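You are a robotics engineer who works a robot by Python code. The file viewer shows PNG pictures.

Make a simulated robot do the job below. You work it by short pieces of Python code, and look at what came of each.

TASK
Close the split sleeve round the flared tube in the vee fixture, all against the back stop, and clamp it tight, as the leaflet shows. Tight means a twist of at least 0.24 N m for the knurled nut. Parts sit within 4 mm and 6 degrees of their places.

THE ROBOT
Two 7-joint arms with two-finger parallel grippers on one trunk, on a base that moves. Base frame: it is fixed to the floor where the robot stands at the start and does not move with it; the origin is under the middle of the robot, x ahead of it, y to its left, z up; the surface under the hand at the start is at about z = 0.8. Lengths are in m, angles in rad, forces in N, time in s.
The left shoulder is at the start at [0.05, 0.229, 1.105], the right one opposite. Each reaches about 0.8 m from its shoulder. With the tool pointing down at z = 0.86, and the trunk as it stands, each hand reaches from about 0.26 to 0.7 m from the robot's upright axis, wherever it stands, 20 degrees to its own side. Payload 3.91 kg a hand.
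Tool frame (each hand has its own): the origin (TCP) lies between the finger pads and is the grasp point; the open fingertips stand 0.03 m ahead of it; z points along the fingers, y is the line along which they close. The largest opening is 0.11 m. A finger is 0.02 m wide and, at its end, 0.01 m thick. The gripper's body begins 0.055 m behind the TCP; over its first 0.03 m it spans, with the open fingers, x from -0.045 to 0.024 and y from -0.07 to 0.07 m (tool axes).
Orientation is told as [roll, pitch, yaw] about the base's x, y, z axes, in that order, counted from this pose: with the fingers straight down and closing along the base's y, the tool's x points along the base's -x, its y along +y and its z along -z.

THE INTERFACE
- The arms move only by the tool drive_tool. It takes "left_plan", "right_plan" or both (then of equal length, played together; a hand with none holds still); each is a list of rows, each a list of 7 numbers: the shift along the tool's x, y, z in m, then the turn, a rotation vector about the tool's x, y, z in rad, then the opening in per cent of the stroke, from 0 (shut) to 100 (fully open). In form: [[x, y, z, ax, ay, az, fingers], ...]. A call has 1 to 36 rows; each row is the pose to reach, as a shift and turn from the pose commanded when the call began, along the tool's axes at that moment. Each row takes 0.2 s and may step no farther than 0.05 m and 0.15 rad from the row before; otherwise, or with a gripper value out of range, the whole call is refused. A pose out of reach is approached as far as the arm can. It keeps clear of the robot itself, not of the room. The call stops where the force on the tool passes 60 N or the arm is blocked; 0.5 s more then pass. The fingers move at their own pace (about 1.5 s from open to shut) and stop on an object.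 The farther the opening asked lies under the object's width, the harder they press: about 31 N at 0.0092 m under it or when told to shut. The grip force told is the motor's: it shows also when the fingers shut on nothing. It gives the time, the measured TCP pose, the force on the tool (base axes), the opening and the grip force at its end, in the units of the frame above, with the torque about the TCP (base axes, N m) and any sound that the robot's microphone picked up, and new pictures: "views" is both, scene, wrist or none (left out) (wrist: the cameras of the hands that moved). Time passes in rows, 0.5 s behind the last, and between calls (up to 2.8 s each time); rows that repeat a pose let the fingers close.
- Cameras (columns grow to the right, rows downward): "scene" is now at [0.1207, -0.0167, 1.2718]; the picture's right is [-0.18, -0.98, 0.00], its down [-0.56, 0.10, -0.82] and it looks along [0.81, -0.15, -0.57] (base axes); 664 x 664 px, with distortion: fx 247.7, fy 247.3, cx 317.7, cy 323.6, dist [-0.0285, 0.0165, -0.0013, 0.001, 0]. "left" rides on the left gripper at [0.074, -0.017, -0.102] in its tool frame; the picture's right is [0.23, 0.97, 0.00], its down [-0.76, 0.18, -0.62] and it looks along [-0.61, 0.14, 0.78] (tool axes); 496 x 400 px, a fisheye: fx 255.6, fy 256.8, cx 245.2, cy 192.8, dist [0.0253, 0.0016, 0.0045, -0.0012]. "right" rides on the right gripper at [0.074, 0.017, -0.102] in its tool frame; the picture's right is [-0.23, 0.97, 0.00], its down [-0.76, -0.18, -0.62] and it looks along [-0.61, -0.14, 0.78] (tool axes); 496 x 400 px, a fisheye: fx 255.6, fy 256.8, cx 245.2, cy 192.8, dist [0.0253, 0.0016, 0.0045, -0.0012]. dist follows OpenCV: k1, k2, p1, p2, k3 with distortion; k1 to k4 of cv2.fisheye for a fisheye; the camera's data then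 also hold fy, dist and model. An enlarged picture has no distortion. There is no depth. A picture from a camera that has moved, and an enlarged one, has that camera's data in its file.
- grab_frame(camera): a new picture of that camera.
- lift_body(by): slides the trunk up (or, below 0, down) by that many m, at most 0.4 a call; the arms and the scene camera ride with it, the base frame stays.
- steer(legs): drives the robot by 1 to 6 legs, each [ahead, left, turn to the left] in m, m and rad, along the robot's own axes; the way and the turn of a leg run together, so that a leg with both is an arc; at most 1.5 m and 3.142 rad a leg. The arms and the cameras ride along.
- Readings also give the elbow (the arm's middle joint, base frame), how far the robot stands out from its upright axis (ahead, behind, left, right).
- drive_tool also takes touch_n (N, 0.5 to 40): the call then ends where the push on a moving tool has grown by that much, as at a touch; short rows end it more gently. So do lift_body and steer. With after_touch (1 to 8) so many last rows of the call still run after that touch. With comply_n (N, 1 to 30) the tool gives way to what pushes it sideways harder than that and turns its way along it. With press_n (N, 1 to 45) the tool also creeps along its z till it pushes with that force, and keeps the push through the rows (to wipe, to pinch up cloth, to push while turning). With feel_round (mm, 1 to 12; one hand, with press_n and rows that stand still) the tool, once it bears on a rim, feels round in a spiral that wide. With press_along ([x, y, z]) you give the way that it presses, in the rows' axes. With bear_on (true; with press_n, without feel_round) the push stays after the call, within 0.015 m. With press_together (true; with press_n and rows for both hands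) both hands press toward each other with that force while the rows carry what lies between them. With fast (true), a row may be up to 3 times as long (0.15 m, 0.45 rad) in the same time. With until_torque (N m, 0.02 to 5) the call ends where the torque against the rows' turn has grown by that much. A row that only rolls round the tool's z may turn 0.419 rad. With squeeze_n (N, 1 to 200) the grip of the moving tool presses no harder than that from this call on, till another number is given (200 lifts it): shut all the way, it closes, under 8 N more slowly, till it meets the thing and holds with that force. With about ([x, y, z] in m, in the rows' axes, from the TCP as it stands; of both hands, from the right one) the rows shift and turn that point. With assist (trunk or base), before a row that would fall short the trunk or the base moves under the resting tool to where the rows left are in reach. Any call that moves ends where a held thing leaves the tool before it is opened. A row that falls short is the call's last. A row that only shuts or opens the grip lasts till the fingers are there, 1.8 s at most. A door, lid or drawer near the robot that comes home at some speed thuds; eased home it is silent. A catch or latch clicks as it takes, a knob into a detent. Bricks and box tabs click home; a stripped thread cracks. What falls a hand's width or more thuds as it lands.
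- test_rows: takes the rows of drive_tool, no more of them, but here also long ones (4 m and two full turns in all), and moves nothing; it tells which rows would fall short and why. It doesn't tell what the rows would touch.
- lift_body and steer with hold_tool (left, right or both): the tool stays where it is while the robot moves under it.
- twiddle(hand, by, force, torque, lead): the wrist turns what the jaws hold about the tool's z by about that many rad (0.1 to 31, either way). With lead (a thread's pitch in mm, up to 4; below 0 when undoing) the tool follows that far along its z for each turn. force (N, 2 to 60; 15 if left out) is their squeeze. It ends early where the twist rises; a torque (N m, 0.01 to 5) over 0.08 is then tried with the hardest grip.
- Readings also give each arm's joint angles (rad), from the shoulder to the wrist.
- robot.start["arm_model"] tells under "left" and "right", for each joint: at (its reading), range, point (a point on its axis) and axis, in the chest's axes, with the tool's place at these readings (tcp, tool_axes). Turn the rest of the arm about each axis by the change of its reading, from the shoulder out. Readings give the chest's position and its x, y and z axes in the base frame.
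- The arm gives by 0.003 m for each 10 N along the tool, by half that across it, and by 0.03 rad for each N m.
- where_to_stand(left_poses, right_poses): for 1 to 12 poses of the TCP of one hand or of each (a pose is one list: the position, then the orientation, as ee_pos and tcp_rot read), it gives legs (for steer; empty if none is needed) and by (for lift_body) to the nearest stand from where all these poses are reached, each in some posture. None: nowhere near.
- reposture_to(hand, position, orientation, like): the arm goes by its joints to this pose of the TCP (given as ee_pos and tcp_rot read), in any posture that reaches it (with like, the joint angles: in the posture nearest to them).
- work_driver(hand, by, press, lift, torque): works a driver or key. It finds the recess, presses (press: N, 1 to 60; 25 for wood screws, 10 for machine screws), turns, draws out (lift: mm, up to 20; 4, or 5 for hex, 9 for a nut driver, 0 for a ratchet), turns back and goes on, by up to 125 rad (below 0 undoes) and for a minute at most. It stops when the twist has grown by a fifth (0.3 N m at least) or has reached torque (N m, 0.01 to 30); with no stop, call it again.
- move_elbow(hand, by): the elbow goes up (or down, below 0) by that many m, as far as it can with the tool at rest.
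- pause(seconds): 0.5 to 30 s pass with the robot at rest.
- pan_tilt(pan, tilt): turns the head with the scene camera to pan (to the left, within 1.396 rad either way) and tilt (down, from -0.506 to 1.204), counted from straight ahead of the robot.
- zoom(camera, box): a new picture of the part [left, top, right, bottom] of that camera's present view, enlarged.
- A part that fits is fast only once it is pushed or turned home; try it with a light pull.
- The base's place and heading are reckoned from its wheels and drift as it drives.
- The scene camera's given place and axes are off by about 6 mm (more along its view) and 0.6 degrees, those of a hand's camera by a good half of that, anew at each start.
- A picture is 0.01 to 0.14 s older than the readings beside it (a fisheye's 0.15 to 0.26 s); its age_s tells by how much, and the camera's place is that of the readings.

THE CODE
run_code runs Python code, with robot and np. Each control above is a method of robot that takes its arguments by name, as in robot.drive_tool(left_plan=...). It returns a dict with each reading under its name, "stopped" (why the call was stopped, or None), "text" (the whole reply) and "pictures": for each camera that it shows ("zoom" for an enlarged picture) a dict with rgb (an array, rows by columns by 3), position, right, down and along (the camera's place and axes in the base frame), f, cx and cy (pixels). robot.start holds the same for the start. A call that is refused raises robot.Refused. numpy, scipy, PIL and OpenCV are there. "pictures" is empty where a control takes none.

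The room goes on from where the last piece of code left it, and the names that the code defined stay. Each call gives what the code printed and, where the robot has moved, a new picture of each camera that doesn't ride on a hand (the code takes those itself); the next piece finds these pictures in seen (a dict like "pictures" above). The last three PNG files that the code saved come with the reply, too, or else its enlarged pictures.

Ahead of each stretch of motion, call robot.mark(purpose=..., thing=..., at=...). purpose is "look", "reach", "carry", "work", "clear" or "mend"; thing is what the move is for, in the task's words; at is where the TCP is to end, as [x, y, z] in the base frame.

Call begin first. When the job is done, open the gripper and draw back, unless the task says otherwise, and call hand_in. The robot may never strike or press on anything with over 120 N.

Request:
begin()

```text
The code runs in /workdir/runs/start0.
clock: 0.0
left_ee_pos: [0.4512, 0.0748, 1.0361]
left_tcp_rot: [-0.001, -0.001, -0.001]
left_contact_force: [-0.6, 0.2, -0.3]
left_torque: [0.01, 0.02, 0.0]
left_finger_gap: 0.1101
left_grip_force: 0.1
left_joint angles: [1.721, 0.436, -1.384, 1.637, -1.415, 1.808, -1.911]
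left_elbow: [0.3349, 0.3411, 1.1498]
right_ee_pos: [0.3924, -0.2776, 1.0836]
right_tcp_rot: [0.0, 0.001, 0.001]
right_contact_force: [-0.6, 0.3, 0.1]
right_torque: [0.0, -0.03, -0.01]
right_finger_gap: 0.1102
right_grip_force: 0.2
right_joint angles: [-0.351, 2.351, 0.553, 1.911, -0.86, 1.403, -2.506]
right_elbow: [0.1446, -0.4456, 1.3109]
trunk travel left (down, up): [-0.325, 0.178]
robot x, y, heading: [0.0015, -0.0009, -0.002]
stands out: [0.496, 0.295, 0.406, 0.517]
chest position: [-0.0003, 0.0007, 1.1051]
chest axes: [[1.0, 0.0, 0.0], [0.0, 1.0, 0.0], [0.0, 0.0, 1.0]]
head pan, tilt: [-0.18, 0.611]
at 0 s; pictures: scene
```

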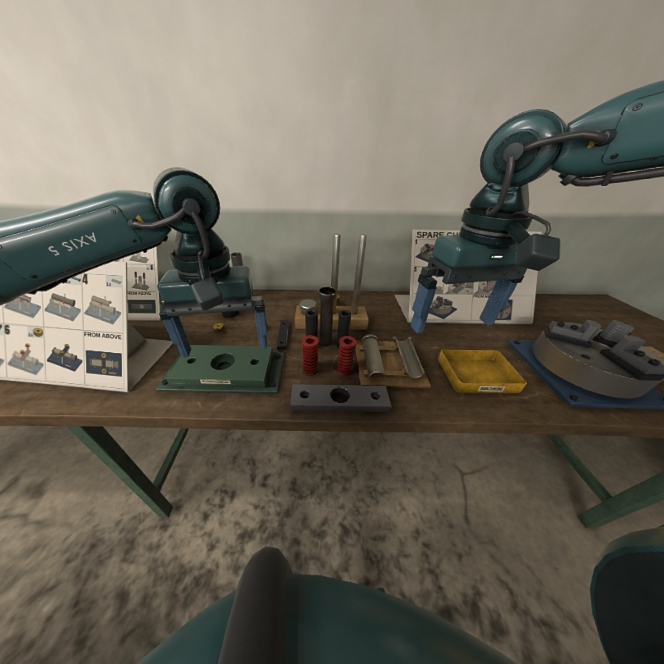

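```python
from PIL import Image
import cv2
def save(p,name):
    Image.fromarray(np.asarray(p['rgb']).astype(np.uint8)).save(name)
for i,b in enumerate([[0,240,170,410],[140,220,320,400],[270,220,450,420]]):
    r=robot.zoom(camera='scene',box=b)
    save(r['pictures']['zoom'],f'z{i}.png')
    print({k:v for k,v in r['pictures']['zoom'].items() if k!='rgb'}, r['pictures']['zoom']['rgb'].shape)
print(robot.start.keys())
```

```text
{'position': array([ 0.1207, -0.0167,  1.2718]), 'right': array([-0.1793, -0.9838,  0.    ]), 'down': array([-0.5642,  0.1028, -0.8192]), 'along': array([ 0.8059, -0.1469, -0.5735]), 'f': 952.5, 'cx': 1233.1, 'cy': 324.9, 'age_s': 0.039} (664, 664, 3)
{'position': array([ 0.1207, -0.0167,  1.2718]), 'right': array([-0.1793, -0.9838,  0.    ]), 'down': array([-0.5642,  0.1028, -0.8192]), 'along': array([ 0.8059, -0.1469, -0.5735]), 'f': 900.5, 'cx': 655.4, 'cy': 381.1, 'age_s': 0.039} (664, 664, 3)
{'position': array([ 0.1207, -0.0167,  1.2718]), 'right': array([-0.1793, -0.9838,  0.    ]), 'down': array([-0.5642,  0.1028, -0.8192]), 'along': array([ 0.8059, -0.1469, -0.5735]), 'f': 814.1, 'cx': 191.7, 'cy': 343.0, 'age_s': 0.039} (664, 664, 3)
dict_keys(['stopped', 'text', 'clock', 'left_ee_pos', 'left_tcp_rot', 'left_contact_force', 'left_torque', 'left_finger_gap', 'left_grip_force', 'left_joint angles', 'left_elbow', 'right_ee_pos', 'right_tcp_rot', 'right_contact_force', 'right_torque', 'right_finger_gap', 'right_grip_force', 'right_joint angles', 'right_elbow', 'trunk travel left (down, up)', 'robot x, y, heading', 'stands out', 'chest position', 'chest axes', 'head pan, tilt', 'pictures', 'arm_model'])
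at 0 s; pictures: z0.png, z1.png, z2.png
```

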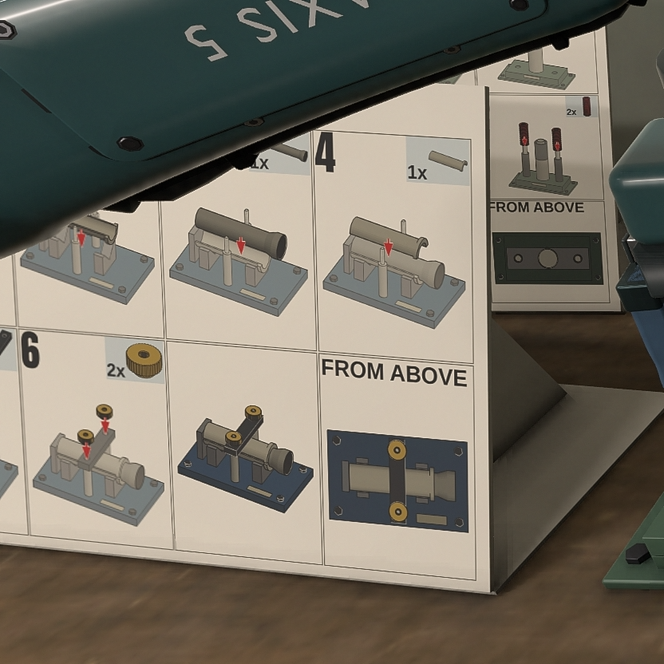

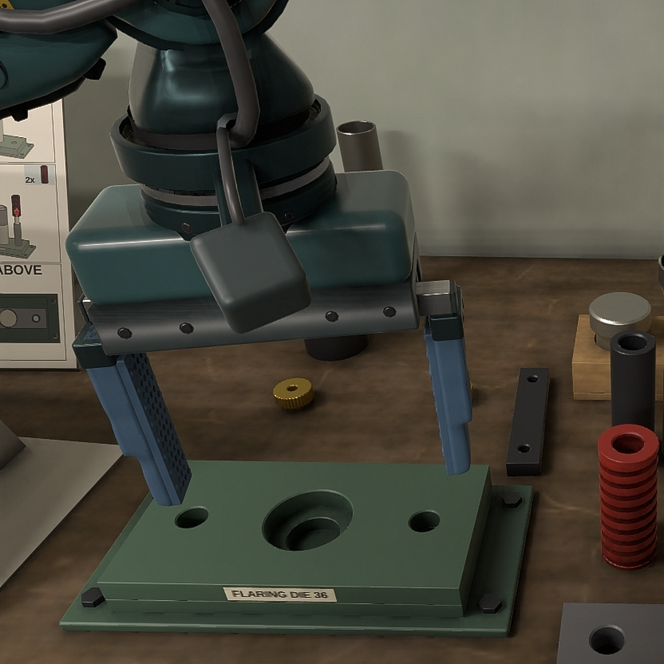

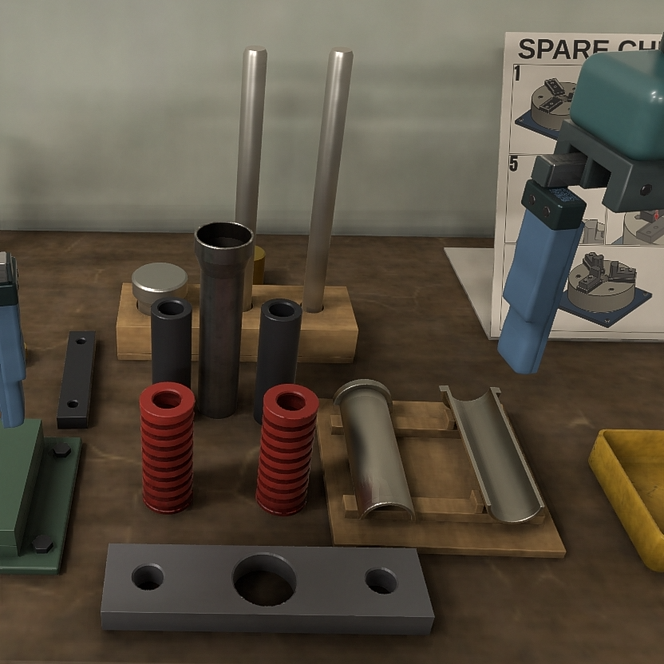

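```python
robot.mark(purpose='look',thing='vee fixture and leaflet',at=[0.4512,0.0748,1.0361])
r=robot.pan_tilt(pan=0.7,tilt=0.6)
print(r['text'])
```

```text
clock: 1.6
left_ee_pos: [0.4512, 0.0748, 1.0362]
left_tcp_rot: [-0.001, -0.001, -0.001]
left_contact_force: [0.2, 0.0, 0.1]
left_torque: [0.0, -0.01, 0.01]
left_finger_gap: 0.1101
left_grip_force: 0.0
left_joint angles: [1.721, 0.436, -1.384, 1.637, -1.415, 1.808, -1.911]
left_elbow: [0.3349, 0.3411, 1.1498]
right_ee_pos: [0.3923, -0.2776, 1.0836]
right_tcp_rot: [0.0, 0.001, 0.001]
right_contact_force: [-1.0, 0.4, 0.5]
right_torque: [-0.02, 0.0, -0.02]
right_finger_gap: 0.1102
right_grip_force: 0.0
right_joint angles: [-0.351, 2.351, 0.553, 1.911, -0.86, 1.403, -2.506]
right_elbow: [0.1446, -0.4456, 1.3109]
trunk travel left (down, up): [-0.325, 0.178]
robot x, y, heading: [0.0015, -0.0009, -0.002]
stands out: [0.496, 0.295, 0.406, 0.517]
chest position: [-0.0003, 0.0007, 1.1051]
chest axes: [[1.0, 0.0, 0.0], [0.0, 1.0, 0.0], [0.0, 0.0, 1.0]]
head pan, tilt: [0.7, 0.599]
at 2 s; pictures: scene
```

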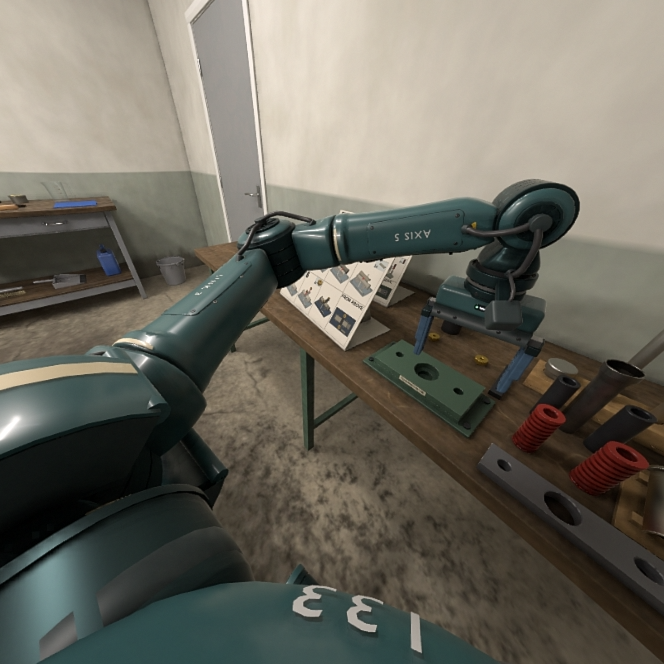

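```python
r=robot.grab_frame(camera='left'); save(r['pictures']['left'],'l.png')
r=robot.grab_frame(camera='right'); save(r['pictures']['right'],'r.png')
r=robot.zoom(camera='scene',box=[180,200,420,380]); save(r['pictures']['zoom'],'z.png')
```

```text
at 2 s; pictures: l.png, r.png, z.png
```

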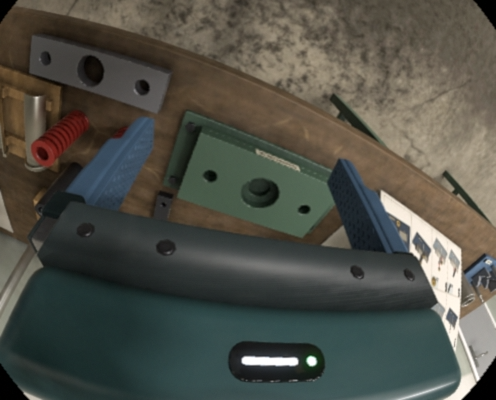

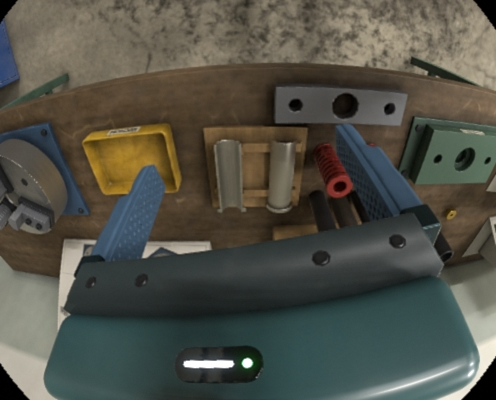

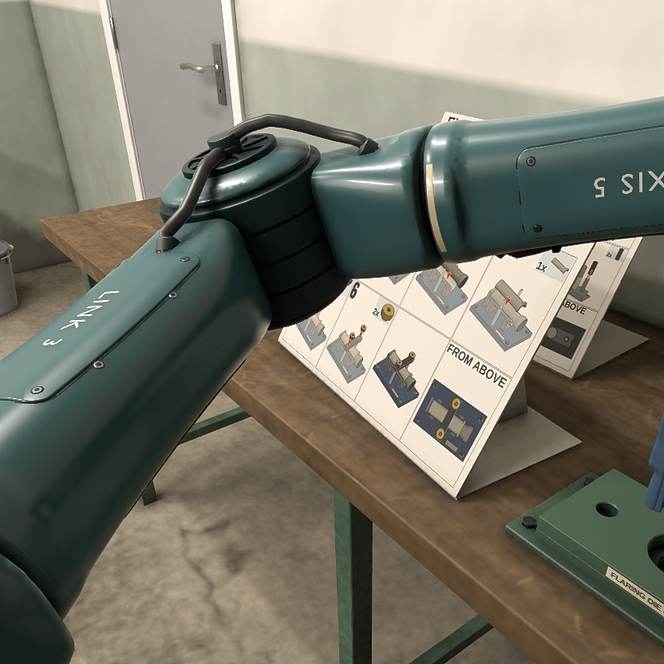

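```python
r=robot.zoom(camera='left',box=[416,220,496,320]); save(r['pictures']['zoom'],'z.png')
print({k:v for k,v in r['pictures']['zoom'].items() if k!='rgb'})
r=robot.zoom(camera='left',box=[360,180,496,350]); save(r['pictures']['zoom'],'z2.png')
print(robot.start['arm_model'])
```

```text
{'position': array([0.3759, 0.0589, 1.1369]), 'right': array([-2.274e-01,  9.738e-01, -8.000e-04]), 'down': array([0.7616, 0.1783, 0.6231]), 'along': array([ 0.6069,  0.1411, -0.7822]), 'f': 604.8, 'cx': -471.9, 'cy': -33.9, 'age_s': 0.231}
{'left': {'at': [1.72124, 0.43686, -1.38474, 1.6366, -1.41529, 1.80816, -1.91044], 'range': [[-1.15192, 2.96706], [-0.40143, 2.56563], [-2.56563, 2.56563], [0.03491, 2.51327], [-2.86234, 2.86234], [-2.00713, 2.00713], [-3.00197, 3.00197]], 'point': [[0.05, 0.1646, 0.0], [0.05, 0.229, 0.0], [0.1333, 0.2683, 0.0126], [0.3354, 0.3423, 0.047], [0.3848, 0.2616, 0.0727], [0.4508, 0.0747, 0.1207], [0.4509, 0.0747, 0.0657]], 'axis': [[0.0, -1.0, 0.0], [-0.1499, 0.0, 0.9887], [-0.8959, -0.423, -0.1358], [0.2246, -0.1676, -0.9599], [-0.3236, 0.9164, -0.2357], [0.9428, 0.3332, 0.0012], [-0.0013, 0.0001, 1.0]], 'slides': [False, False, False, False, False, False, False], 'tcp': [0.4511, 0.0747, -0.0693], 'tool_axes': [[-1.0, -0.0001, -0.0013], [-0.0001, 1.0, -0.0001], [0.0013, -0.0001, -1.0]]}, 'right': {'at': [-0.35099, 2.35166, 0.55292, 1.91061, -0.8608, 1.40412, -2.50612], 'range': [[-1.15192, 2.96706], [-0.40143, 2.56563], [-2.56563, 2.56563], [0.03491, 2.51327], [-2.86234, 2.86234], [-2.00713, 2.00713], [-3.00197, 3.00197]], 'point': [[0.05, -0.1646, 0.0], [0.05, -0.229, 0.0], [0.0725, -0.2951, 0.0615], [0.1436, -0.4418, 0.206], [0.2305, -0.3966, 0.203], [0.3924, -0.2771, 0.1692], [0.3924, -0.2771, 0.1142]], 'axis': [[0.0, -1.0, 0.0], [-0.939, 0.0, 0.3438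], [0.242, -0.7104, 0.6609], [-0.2854, 0.5989, 0.7482], [0.7936, 0.5853, -0.1658], [-0.5935, 0.8048, 0.0006], [-0.0003, 0.0005, -1.0]], 'slides': [False, False, False, False, False, False, False], 'tcp': [0.3923, -0.277, -0.0208], 'tool_axes': [[-1.0, 0.0001, 0.0003], [0.0001, 1.0, 0.0005], [-0.0003, 0.0005, -1.0]]}}
at 2 s; pictures: z.png, z2.png
```

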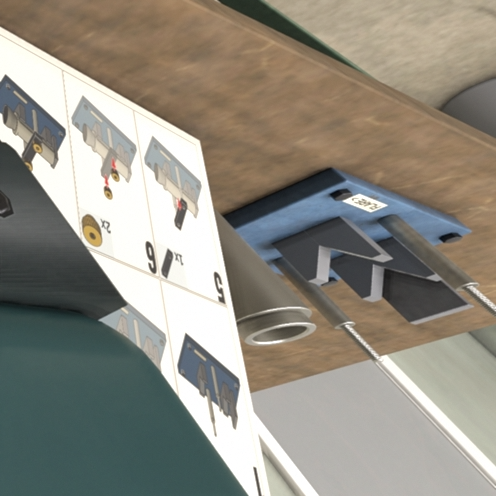

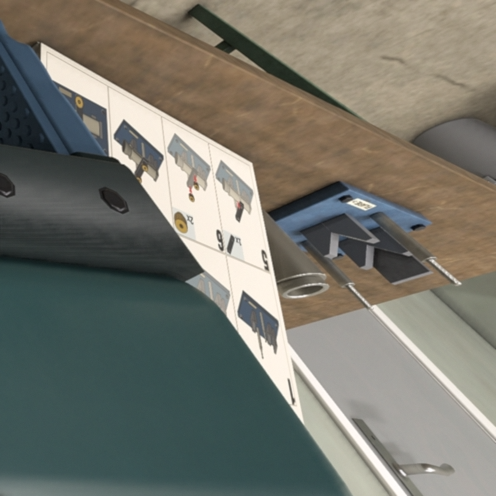

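```python
import numpy as np, cv2
from scipy.spatial.transform import Rotation as Rot
np.set_printoptions(precision=4,suppress=True,linewidth=160)
def ray(p,u,v):
    f=p['f']; fy=p.get('fy',f)
    if p.get('dist') is not None and len(p.get('dist'))>0:
        K=np.array([[f,0,p['cx']],[0,fy,p['cy']],[0,0,1.]]); d=np.array(p['dist'],float)
        pt=np.array([[[u,v]]],float)
        if len(d)==4: x,y=cv2.fisheye.undistortPoints(pt,K,d)[0,0]
        else: x,y=cv2.undistortPointsIter(pt,K,d,None,None,(3,100,1e-9))[0,0]
    else:
        x=(u-p['cx'])/f; y=(v-p['cy'])/fy
    d=x*np.array(p['right'])+y*np.array(p['down'])+np.array(p['along'])
    return np.array(p['position']),d/np.linalg.norm(d)
def atz(p,u,v,z):
    o,d=ray(p,u,v); return o+d*(z-o[2])/d[2]
def proj(p,X):
    X=np.atleast_2d(X)-np.array(p['position'])
    c=np.stack([X@np.array(p['right']),X@np.array(p['down']),X@np.array(p['along'])],1)
    f=p['f']; fy=p.get('fy',f)
    K=np.array([[f,0,p['cx']],[0,fy,p['cy']],[0,0,1.]])
    if p.get('dist') is not None and len(p.get('dist'))>0:
        d=np.array(p['dist'],float)
        if len(d)==4: return cv2.fisheye.projectPoints(c[:,None,:],np.zeros(3),np.zeros(3),K,d)[0][:,0]
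        return cv2.projectPoints(c,np.zeros(3),np.zeros(3),K,d)[0][:,0]
    return np.stack([f*c[:,0]/c[:,2]+p['cx'],fy*c[:,1]/c[:,2]+p['cy']],1)
def tri(obs):
    A=np.zeros((3,3));b=np.zeros(3);R=[]
    for p,u,v in obs:
        o,d=ray(p,u,v);M=np.eye(3)-np.outer(d,d);A+=M;b+=M@o;R.append((o,M))
    X=np.linalg.solve(A,b)
    return X,[float(np.linalg.norm(M@(X-o))) for o,M in R]
S0=robot.start['pictures']['scene']; S1=seen['scene']
print({k:v for k,v in S0.items() if k!='rgb'})
L0=robot.grab_frame(camera='left')['pictures']['left']; R0=robot.grab_frame(camera='right')['pictures']['right']
print({k:v for k,v in L0.items() if k!='rgb'})
# table height by triangulation: die centre hole, gray plate hole
print(tri([(S0,223,361),(S1,426,372),(L0,260,192),(R0,465,158)]))
print(tri([(S0,340,394),(S1,561,508),(L0,91,70),(R0,345,105)]))
print(tri([(S0,218,326),(S1,434,336),(R0,451,213)]))
for n,(u,v) in dict(edgeL=(0,418),edgeM=(330,425),edgeR=(660,432),backM=(290,290),backR=(600,296),nut=(218,327),strap=(283,335),shellA=(373,358),shellB=(410,358),tube=(326,343),tube2=(240,305),leafR=(128,392),leafL=(0,381)).items():
    print(n,atz(S0,u,v,0.8))
for n,(u,v) in dict(corner=(196,252),edge=(300,343),edge2=(660,630),nut=(434,337),nut2=(481,360),leafR=(345,351),leafL=(281,293)).items():
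    print(n,atz(S1,u,v,0.8))
```

```text
{'position': array([ 0.1207, -0.0167,  1.2718]), 'right': array([-0.1793, -0.9838,  0.    ]), 'down': array([-0.5642,  0.1028, -0.8192]), 'along': array([ 0.8059, -0.1469, -0.5735]), 'f': 247.7, 'cx': 317.7, 'cy': 323.6, 'fy': 247.3, 'dist': array([-0.0285,  0.0165, -0.0013,  0.001 ,  0.    ]), 'model': 'radial', 'age_s': 0.039}
{'position': array([0.3759, 0.0589, 1.1369]), 'right': array([-0.2274,  0.9738, -0.0008]), 'down': array([0.7616, 0.1783, 0.6231]), 'along': array([ 0.6069,  0.1411, -0.7822]), 'f': 255.6, 'cx': 245.2, 'cy': 192.8, 'fy': 256.8, 'dist': array([ 0.0253,  0.0016,  0.0045, -0.0012]), 'model': 'fisheye', 'age_s': 0.231}
(array([0.6094, 0.1362, 0.8313]), [0.006067869701146069, 0.003099650246559602, 0.0024974541577732147, 0.0012205737101003377])
(array([ 0.4714, -0.1341,  0.8133]), [0.005007413231880564, 0.0040992877690259255, 0.0030691201516640162, 0.002323866554125974])
(array([0.8043, 0.1792, 0.8091]), [0.006503260159244925, 0.0028096987026268545, 0.0037867815618029136])
edgeL [0.5558 0.5981 0.8   ]
edgeM [ 0.4128 -0.0961  0.8   ]
edgeR [ 0.2808 -0.7485  0.8   ]
backM [ 1.0422 -0.0685  0.8   ]
backR [ 0.7683 -1.2723  0.8   ]
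nut [0.8228 0.1871 0.8   ]
strap [ 0.742  -0.0199  0.8   ]
shellA [ 0.5921 -0.2585  0.8   ]
shellB [ 0.5732 -0.3598  0.8   ]
tube [ 0.6797 -0.1438  0.8   ]
tube2 [0.9548 0.1262 0.8   ]
leafR [0.5822 0.3629 0.8   ]
leafL [0.6776 0.6885 0.8   ]
corner [0.7414 1.5475 0.8   ]
edge [0.5155 0.4798 0.8   ]
edge2 [ 0.3985 -0.213   0.8   ]
nut [0.8085 0.1776 0.8   ]
nut2 [0.7858 0.039  0.8   ]
leafR [0.573  0.3539 0.8   ]
leafL [0.7044 0.7673 0.8   ]
at 2 s; pictures: none, as the robot has not moved
```

```python
r=robot.zoom(camera='scene',box=[280,250,390,360]); save(r['pictures']['zoom'],'z.png')
r=robot.zoom(camera='scene',box=[405,290,515,400]); save(r['pictures']['zoom'],'z2.png')
r=robot.zoom(camera='right',box=[195,115,315,225]); save(r['pictures']['zoom'],'z3.png'); ZR0=r['pictures']['zoom']
```

```text
at 2 s; pictures: z.png, z2.png, z3.png
```

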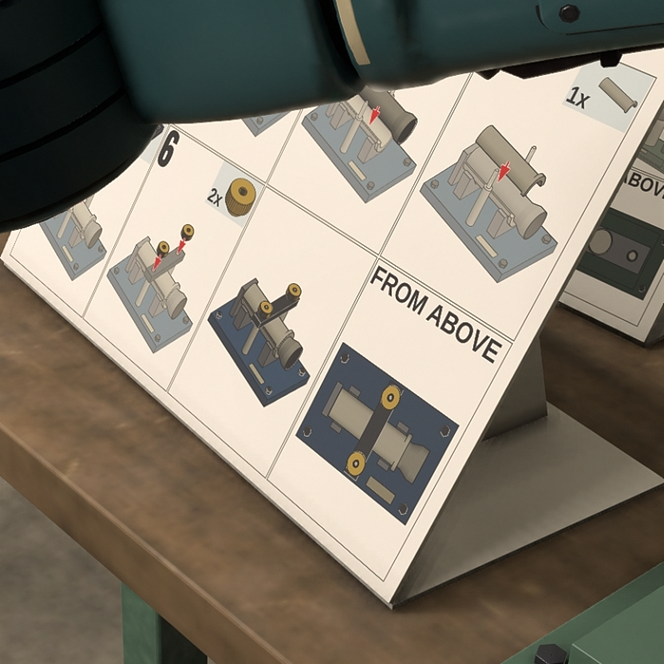

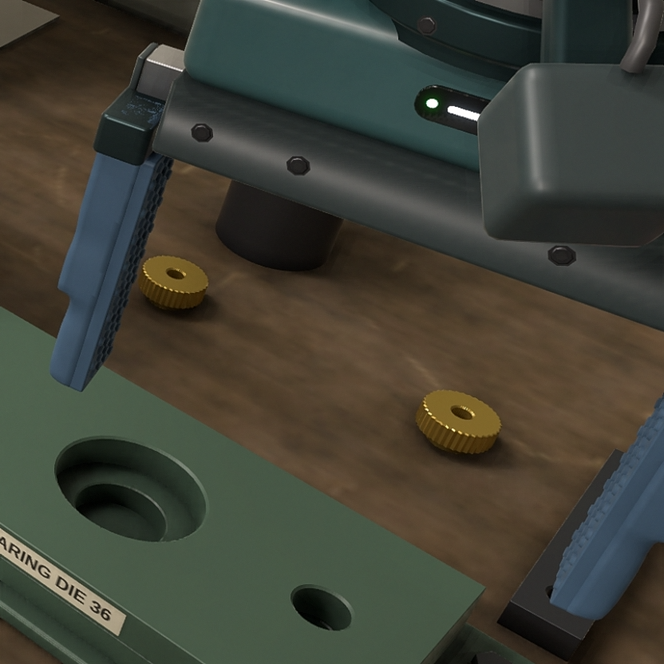

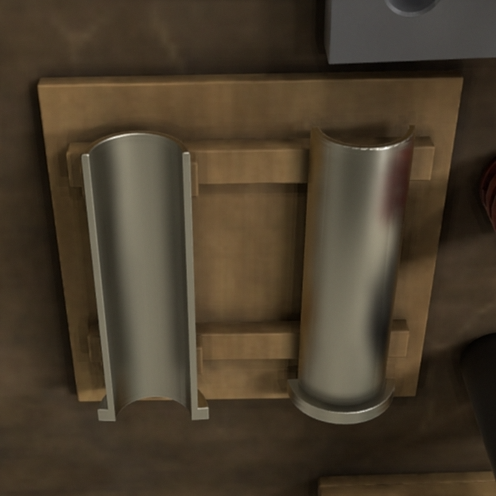

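```python
r=robot.zoom(camera='left',box=[440,235,510,305]) if False else robot.zoom(camera='left',box=[426,235,496,305])
ZL0=r['pictures']['zoom']; save(ZL0,'z.png')
r=robot.zoom(camera='right',box=[400,170,496,280]); ZR1=r['pictures']['zoom']; save(ZR1,'z2.png')
r=robot.zoom(camera='scene',box=[510,300,664,480]); ZS1=r['pictures']['zoom']; save(ZS1,'z3.png')
```

```text
at 2 s; pictures: z.png, z2.png, z3.png
```

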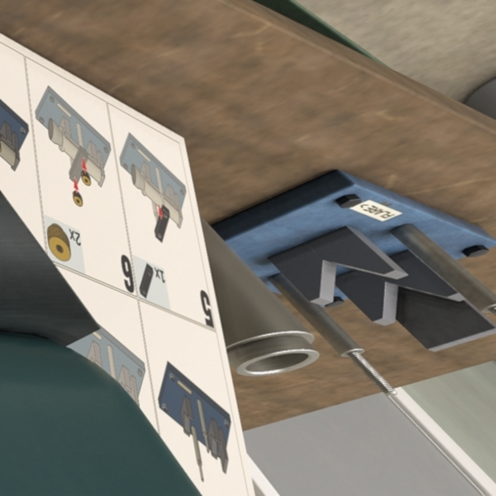

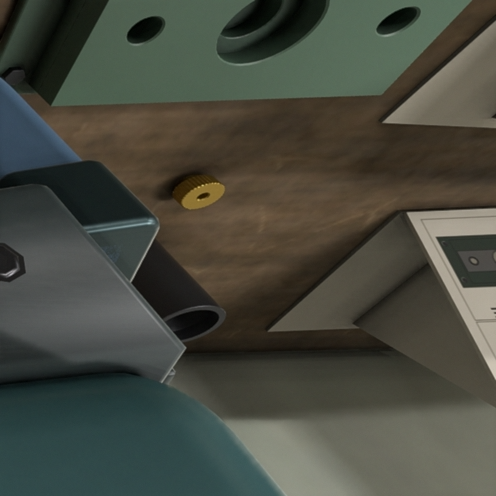

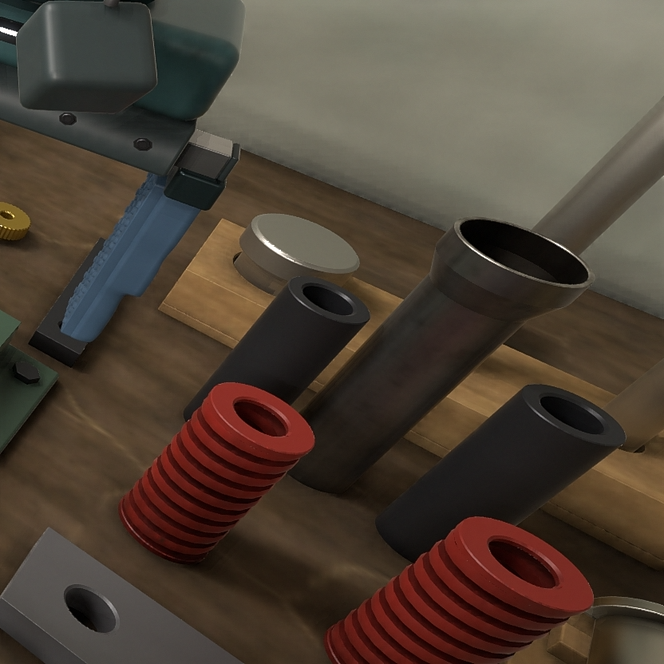

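```python
th=-0.2014
U=np.array([np.cos(th),np.sin(th),0]);W=np.array([-np.sin(th),np.cos(th),0]);Z=np.array([0,0,1.])
def B(X): X=np.array(X); return np.array([X@U,X@W,X[2]])
def iB(u,w,z): return u*U+w*W+z*Z
for n,(u,v,z) in dict(c_bot=(336,170,0.8),c_top=(352,183,0.812),bolt1=(349,200,0.815),bolt2=(476,249,0.815),bolt3=(333,298,0.815),postA=(277,281,0.812),postB=(404,232,0.812),veeL=(268,258,.812),veeR=(358,227,0.812),label=(377,210,0.812)).items():
    X=atz(ZL0,u,v,z); print(n,X,B(X))
print('tube top',B(tri([(S0,326,290),(ZS1,524,254)])[0]),tri([(S0,326,290),(ZS1,524,254)]))
print('tube base',B(atz(ZS1,322,470,0.8)))
```

```text
c_bot [0.7034 0.9329 0.8   ] [0.5026 1.0548 0.8   ]
c_top [0.7034 0.9337 0.812 ] [0.5024 1.0555 0.812 ]
bolt1 [0.7207 0.9496 0.815 ] [0.5161 1.0745 0.815 ]
bolt2 [0.7579 1.1461 0.815 ] [0.5133 1.2745 0.815 ]
bolt3 [0.8633 1.1192 0.815 ] [0.622  1.2693 0.815 ]
postA [0.8522 1.0395 0.812 ] [0.627 1.189 0.812]
postB [0.7534 1.0595 0.812 ] [0.5262 1.1888 0.812 ]
veeL [0.8182 0.9873 0.812 ] [0.6042 1.131  0.812 ]
veeR [0.7561 1.0109 0.812 ] [0.5386 1.1417 0.812 ]
label [0.7306 0.9975 0.812 ] [0.5163 1.1235 0.812 ]
tube top [ 0.6449 -0.0011  0.9965] (array([ 0.6317, -0.1301,  0.9965]), [0.005158220882018883, 0.005158220882019201])
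tube base [ 0.6862 -0.01    0.8   ]
at 2 s; pictures: none, as the robot has not moved
```

```python
r=robot.zoom(camera='scene',box=[315,290,375,350]); ZF=r['pictures']['zoom']; save(ZF,'z.png')
im=Image.open('z0.png').crop((315,400,485,560)).resize((1020,960),Image.LANCZOS); im.save('a.png')
im=Image.open('z0.png').crop((0,130,480,560)).resize((1200,1075),Image.LANCZOS); im.save('b.png')
```

```text
at 2 s; pictures: z.png, a.png, b.png
```

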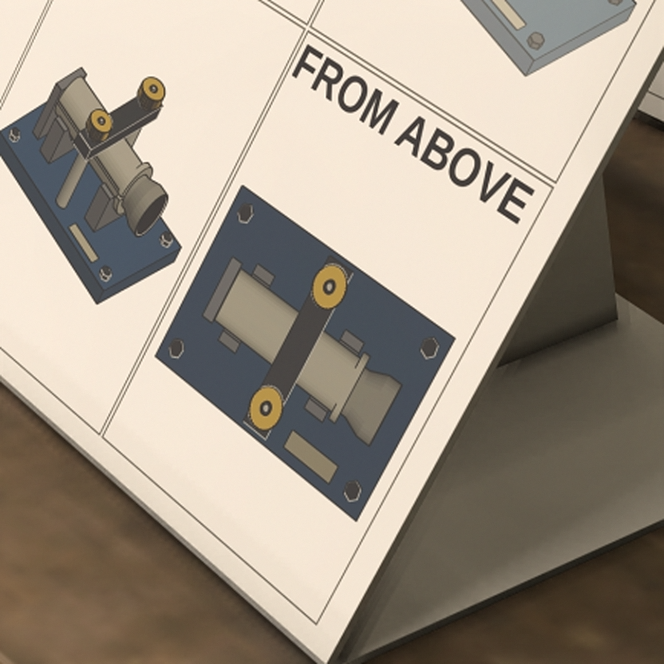

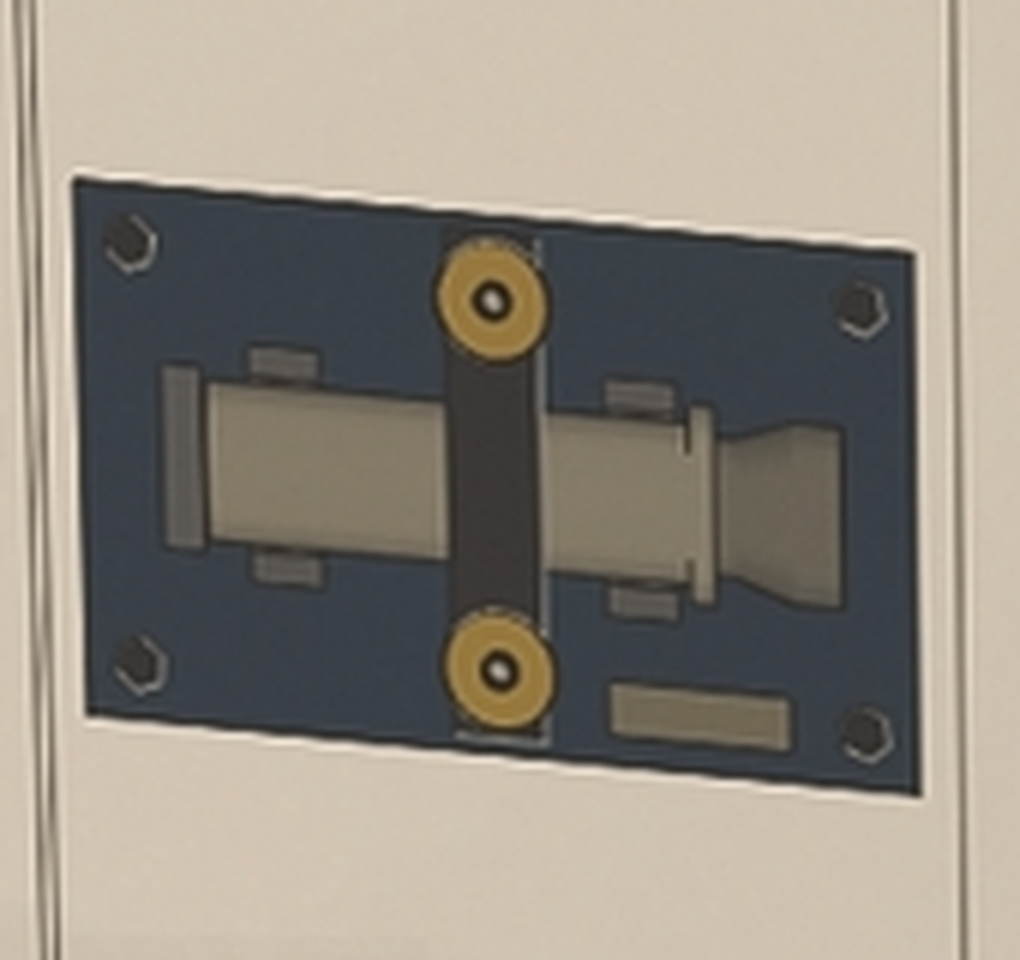

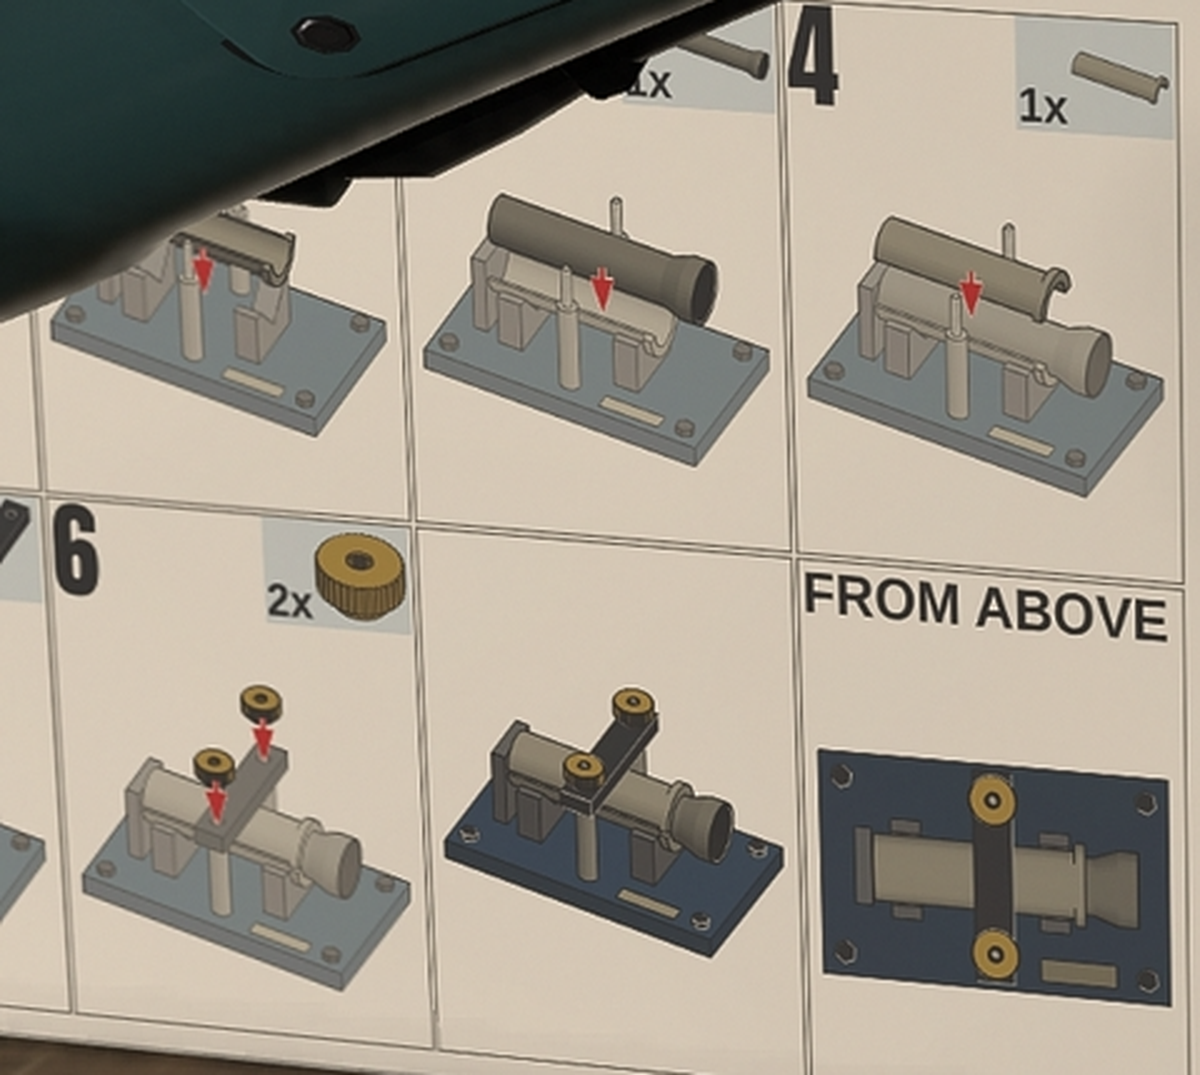

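```python
AM=robot.start['arm_model']
def fk(hand,q,chest=np.zeros(3),CA=np.eye(3)):
    m=AM[hand]; R=np.eye(3); t=np.zeros(3); pts=[]
    for i in range(7):
        a=np.array(m['axis'][i]);a=a/np.linalg.norm(a); p=np.array(m['point'][i])
        pts.append(R@p+t)
        Ri=Rot.from_rotvec(a*(q[i]-m['at'][i])).as_matrix()
        t=t+R@(p-Ri@p); R=R@Ri
    P=R@np.array(m['tcp'])+t; T=R@np.array(m['tool_axes']).T
    return CA@P+chest,CA@T,[CA@x+chest for x in pts]
R0m=np.diag([-1.,1,-1])
def rpy2R(rpy): return Rot.from_euler('xyz',rpy).as_matrix()@R0m
def R2rpy(R): return Rot.from_matrix(R@R0m.T).as_euler('xyz')
for n,(u,v,z) in dict(leg=(308,448,0),).items(): print(n,B(atz(S1,u,v,z)))
for n,(u,v,z) in dict(leg=(165,515,0),leg2=(588,525,0)).items(): print(n,B(atz(S0,u,v,z)))
# shells
for z in (0.83,0.84,0.85):
    P=[B(atz(ZR0,u,v,z)) for u,v in [(82,154),(190,152),(98,420),(209,419)]]
    print(z,np.array(P)[:,:2].ravel(), 'width',np.linalg.norm(P[0]-P[1]),'collar',np.linalg.norm(P[2]-P[3]),'len',np.linalg.norm((P[0]+P[1]-P[2]-P[3])/2))
print('board',[B(atz(ZR0,u,v,0.808)) for u,v in [(38,79),(463,77)]],[B(atz(S0,u,v,0.808)) for u,v in [(431,385),(360,383)]])
```

```text
leg [0.48  0.659 0.   ]
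leg [0.4915 0.6702 0.    ]
leg2 [ 0.5064 -1.0976  0.    ]
0.83 [ 0.5521 -0.2457  0.5524 -0.2031  0.6949 -0.253   0.6957 -0.1994] width 0.042630773029694174 collar 0.05362958807145079 len 0.1430763920597363
0.84 [ 0.5468 -0.2442  0.5471 -0.2027  0.6856 -0.2513  0.6864 -0.1991] width 0.04143730234017305 collar 0.05212819982756919 len 0.1390708939617593
0.85 [ 0.5415 -0.2426  0.5418 -0.2024  0.6763 -0.2495  0.6771 -0.1989] width 0.04024383165065193 collar 0.05062681158368759 len 0.13506539586378227
board [array([ 0.53  , -0.2631,  0.808 ]), array([ 0.534, -0.094,  0.808])] [array([ 0.5299, -0.2578,  0.808 ]), array([ 0.5334, -0.0865,  0.808 ])]
at 2 s; pictures: none, as the robot has not moved
```

```python
robot.mark(purpose='reach',thing='lower sleeve half and flared tube',at=[0.573,-0.36,0.86])
r=robot.steer(legs=[[0.08,0.0,-0.2]])
print(r['text'])
r=robot.pan_tilt(pan=0.0,tilt=0.65)
S2=r['pictures']['scene']
print({k:v for k,v in S2.items() if k!='rgb'})
```

```text
clock: 2.6
left_ee_pos: [0.5397, -0.0266, 1.0344]
left_tcp_rot: [0.003, 0.004, -0.207]
left_contact_force: [0.5, 0.3, 0.9]
left_torque: [0.03, 0.04, -0.01]
left_finger_gap: 0.1101
left_grip_force: 0.1
left_joint angles: [1.721, 0.435, -1.386, 1.634, -1.415, 1.81, -1.911]
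left_elbow: [0.4777, 0.2575, 1.1494]
right_ee_pos: [0.4097, -0.36, 1.0832]
right_tcp_rot: [0.001, 0.003, -0.206]
right_contact_force: [0.4, 0.6, 0.0]
right_torque: [0.03, 0.07, -0.02]
right_finger_gap: 0.1102
right_grip_force: 0.0
right_joint angles: [-0.351, 2.351, 0.553, 1.911, -0.86, 1.403, -2.506]
right_elbow: [0.1309, -0.4677, 1.3098]
trunk travel left (down, up): [-0.325, 0.178]
robot x, y, heading: [0.0802, -0.0069, -0.205]
stands out: [0.498, 0.295, 0.405, 0.518]
chest position: [0.0819, -0.008, 1.1041]
chest axes: [[0.979, -0.2037, -0.0025], [0.2037, 0.979, 0.0007], [0.0023, -0.0011, 1.0]]
head pan, tilt: [0.7, 0.6]
{'position': array([ 0.198 , -0.0321,  1.2682]), 'right': array([-0.2021, -0.9794,  0.    ]), 'down': array([-0.5923,  0.1222, -0.7964]), 'along': array([ 0.78  , -0.1609, -0.6048]), 'f': 247.7, 'cx': 317.7, 'cy': 323.6, 'fy': 247.3, 'dist': array([-0.0285,  0.0165, -0.0013,  0.001 ,  0.    ]), 'model': 'radial', 'age_s': 0.046}
at 4 s; pictures: scene
```

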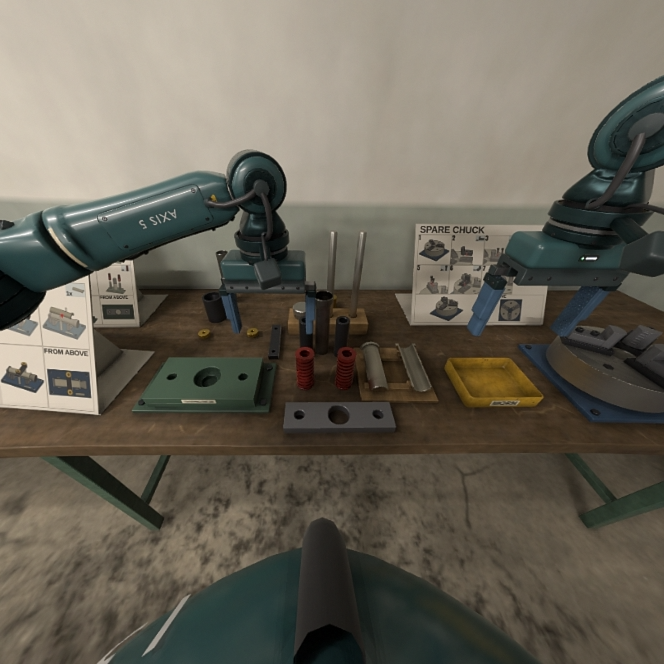

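```python
def zm(cam,box,name=None):
    p=robot.zoom(camera=cam,box=box)['pictures']['zoom']
    if name: save(p,name)
    return p
def gf(cam,name=None):
    p=robot.grab_frame(camera=cam)['pictures'][cam]
    if name: save(p,name)
    return p
S2a=zm('scene',[175,235,295,355],'a.png')
S2b=zm('scene',[285,280,405,400],'b.png')
L2=gf('left','c.png')
```

```text
at 4 s; pictures: a.png, b.png, c.png
```

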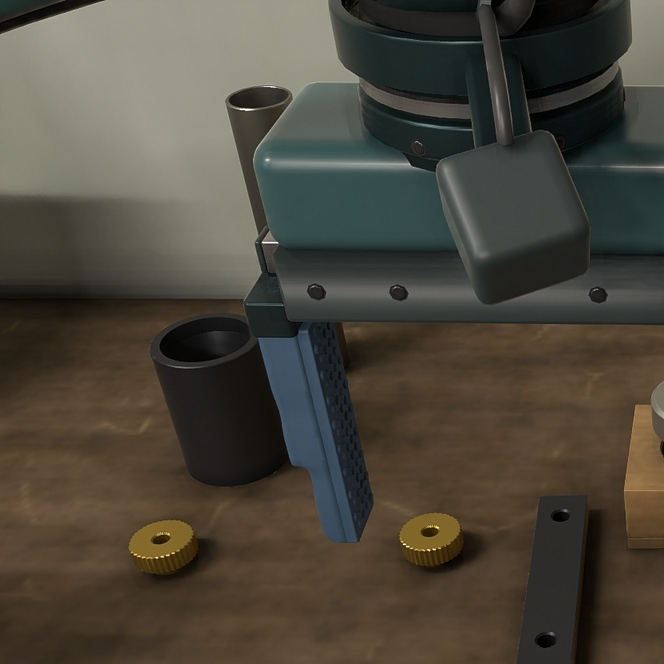

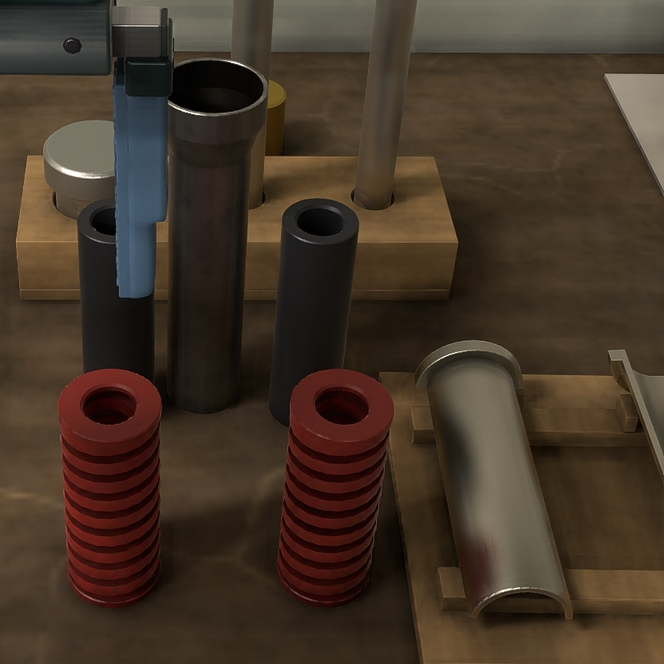

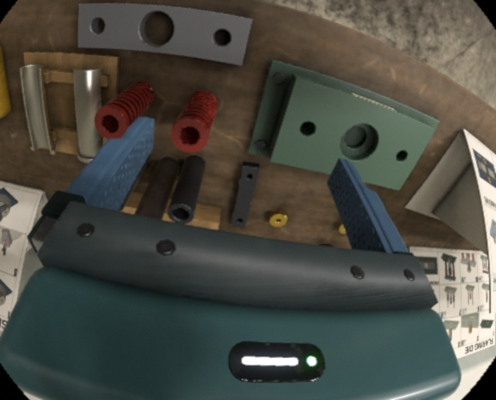

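```python
last=r
def pose(r,hand): return np.array(r[hand+'_ee_pos']),rpy2R(r[hand+'_tcp_rot'])
def overlay(p,pts,name,lines=(),scale=2,col=(0,255,0)):
    im=cv2.resize(np.ascontiguousarray(p['rgb']).astype(np.uint8),None,fx=scale,fy=scale,interpolation=cv2.INTER_CUBIC)
    if len(pts):
        for u,v in proj(p,np.array(pts)):
            cv2.circle(im,(int(round(((u+.5)*scale-.5)*16)),int(round(((v+.5)*scale-.5)*16))),40,col,-1,cv2.LINE_AA,4)
    for L in lines:
        q=(proj(p,np.array(L))+.5)*scale-.5
        cv2.polylines(im,[np.round(q*16).astype(np.int32)],False,col,1,cv2.LINE_AA,4)
    Image.fromarray(im).save(name)
def fingerlines(P,R,gap):
    out=[]
    for s in (-1,1):
        y=s*gap/2
        out.append([P+R@np.array(v) for v in [(0.01,y,-0.02),(0.01,y,0.03),(-0.01,y,0.03),(-0.01,y,-0.02)]])
        out.append([P+R@np.array(v) for v in [(0.01,y,0.03),(0.01,y+s*0.01,0.03),(0.01,y+s*0.01,0.01)]])
    return out
rr=robot.zoom(camera='left',box=[100,95,180,175]); print([k for k in rr.keys()])
La=rr['pictures']['zoom']
Lb=zm('left',[310,140,390,220])
P,R=pose(last,'left')
overlay(La,[],'a.png',fingerlines(P,R,0.1101)); overlay(Lb,[],'b.png',fingerlines(P,R,0.1101))
Sf=zm('scene',[215,250,335,345]); overlay(Sf,[],'c.png',fingerlines(P,R,0.1101))
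```

```text
['stopped', 'text', '4.79 times; it has an f, cx and cy of its own', 'pictures']
at 4 s; pictures: a.png, b.png, c.png
```

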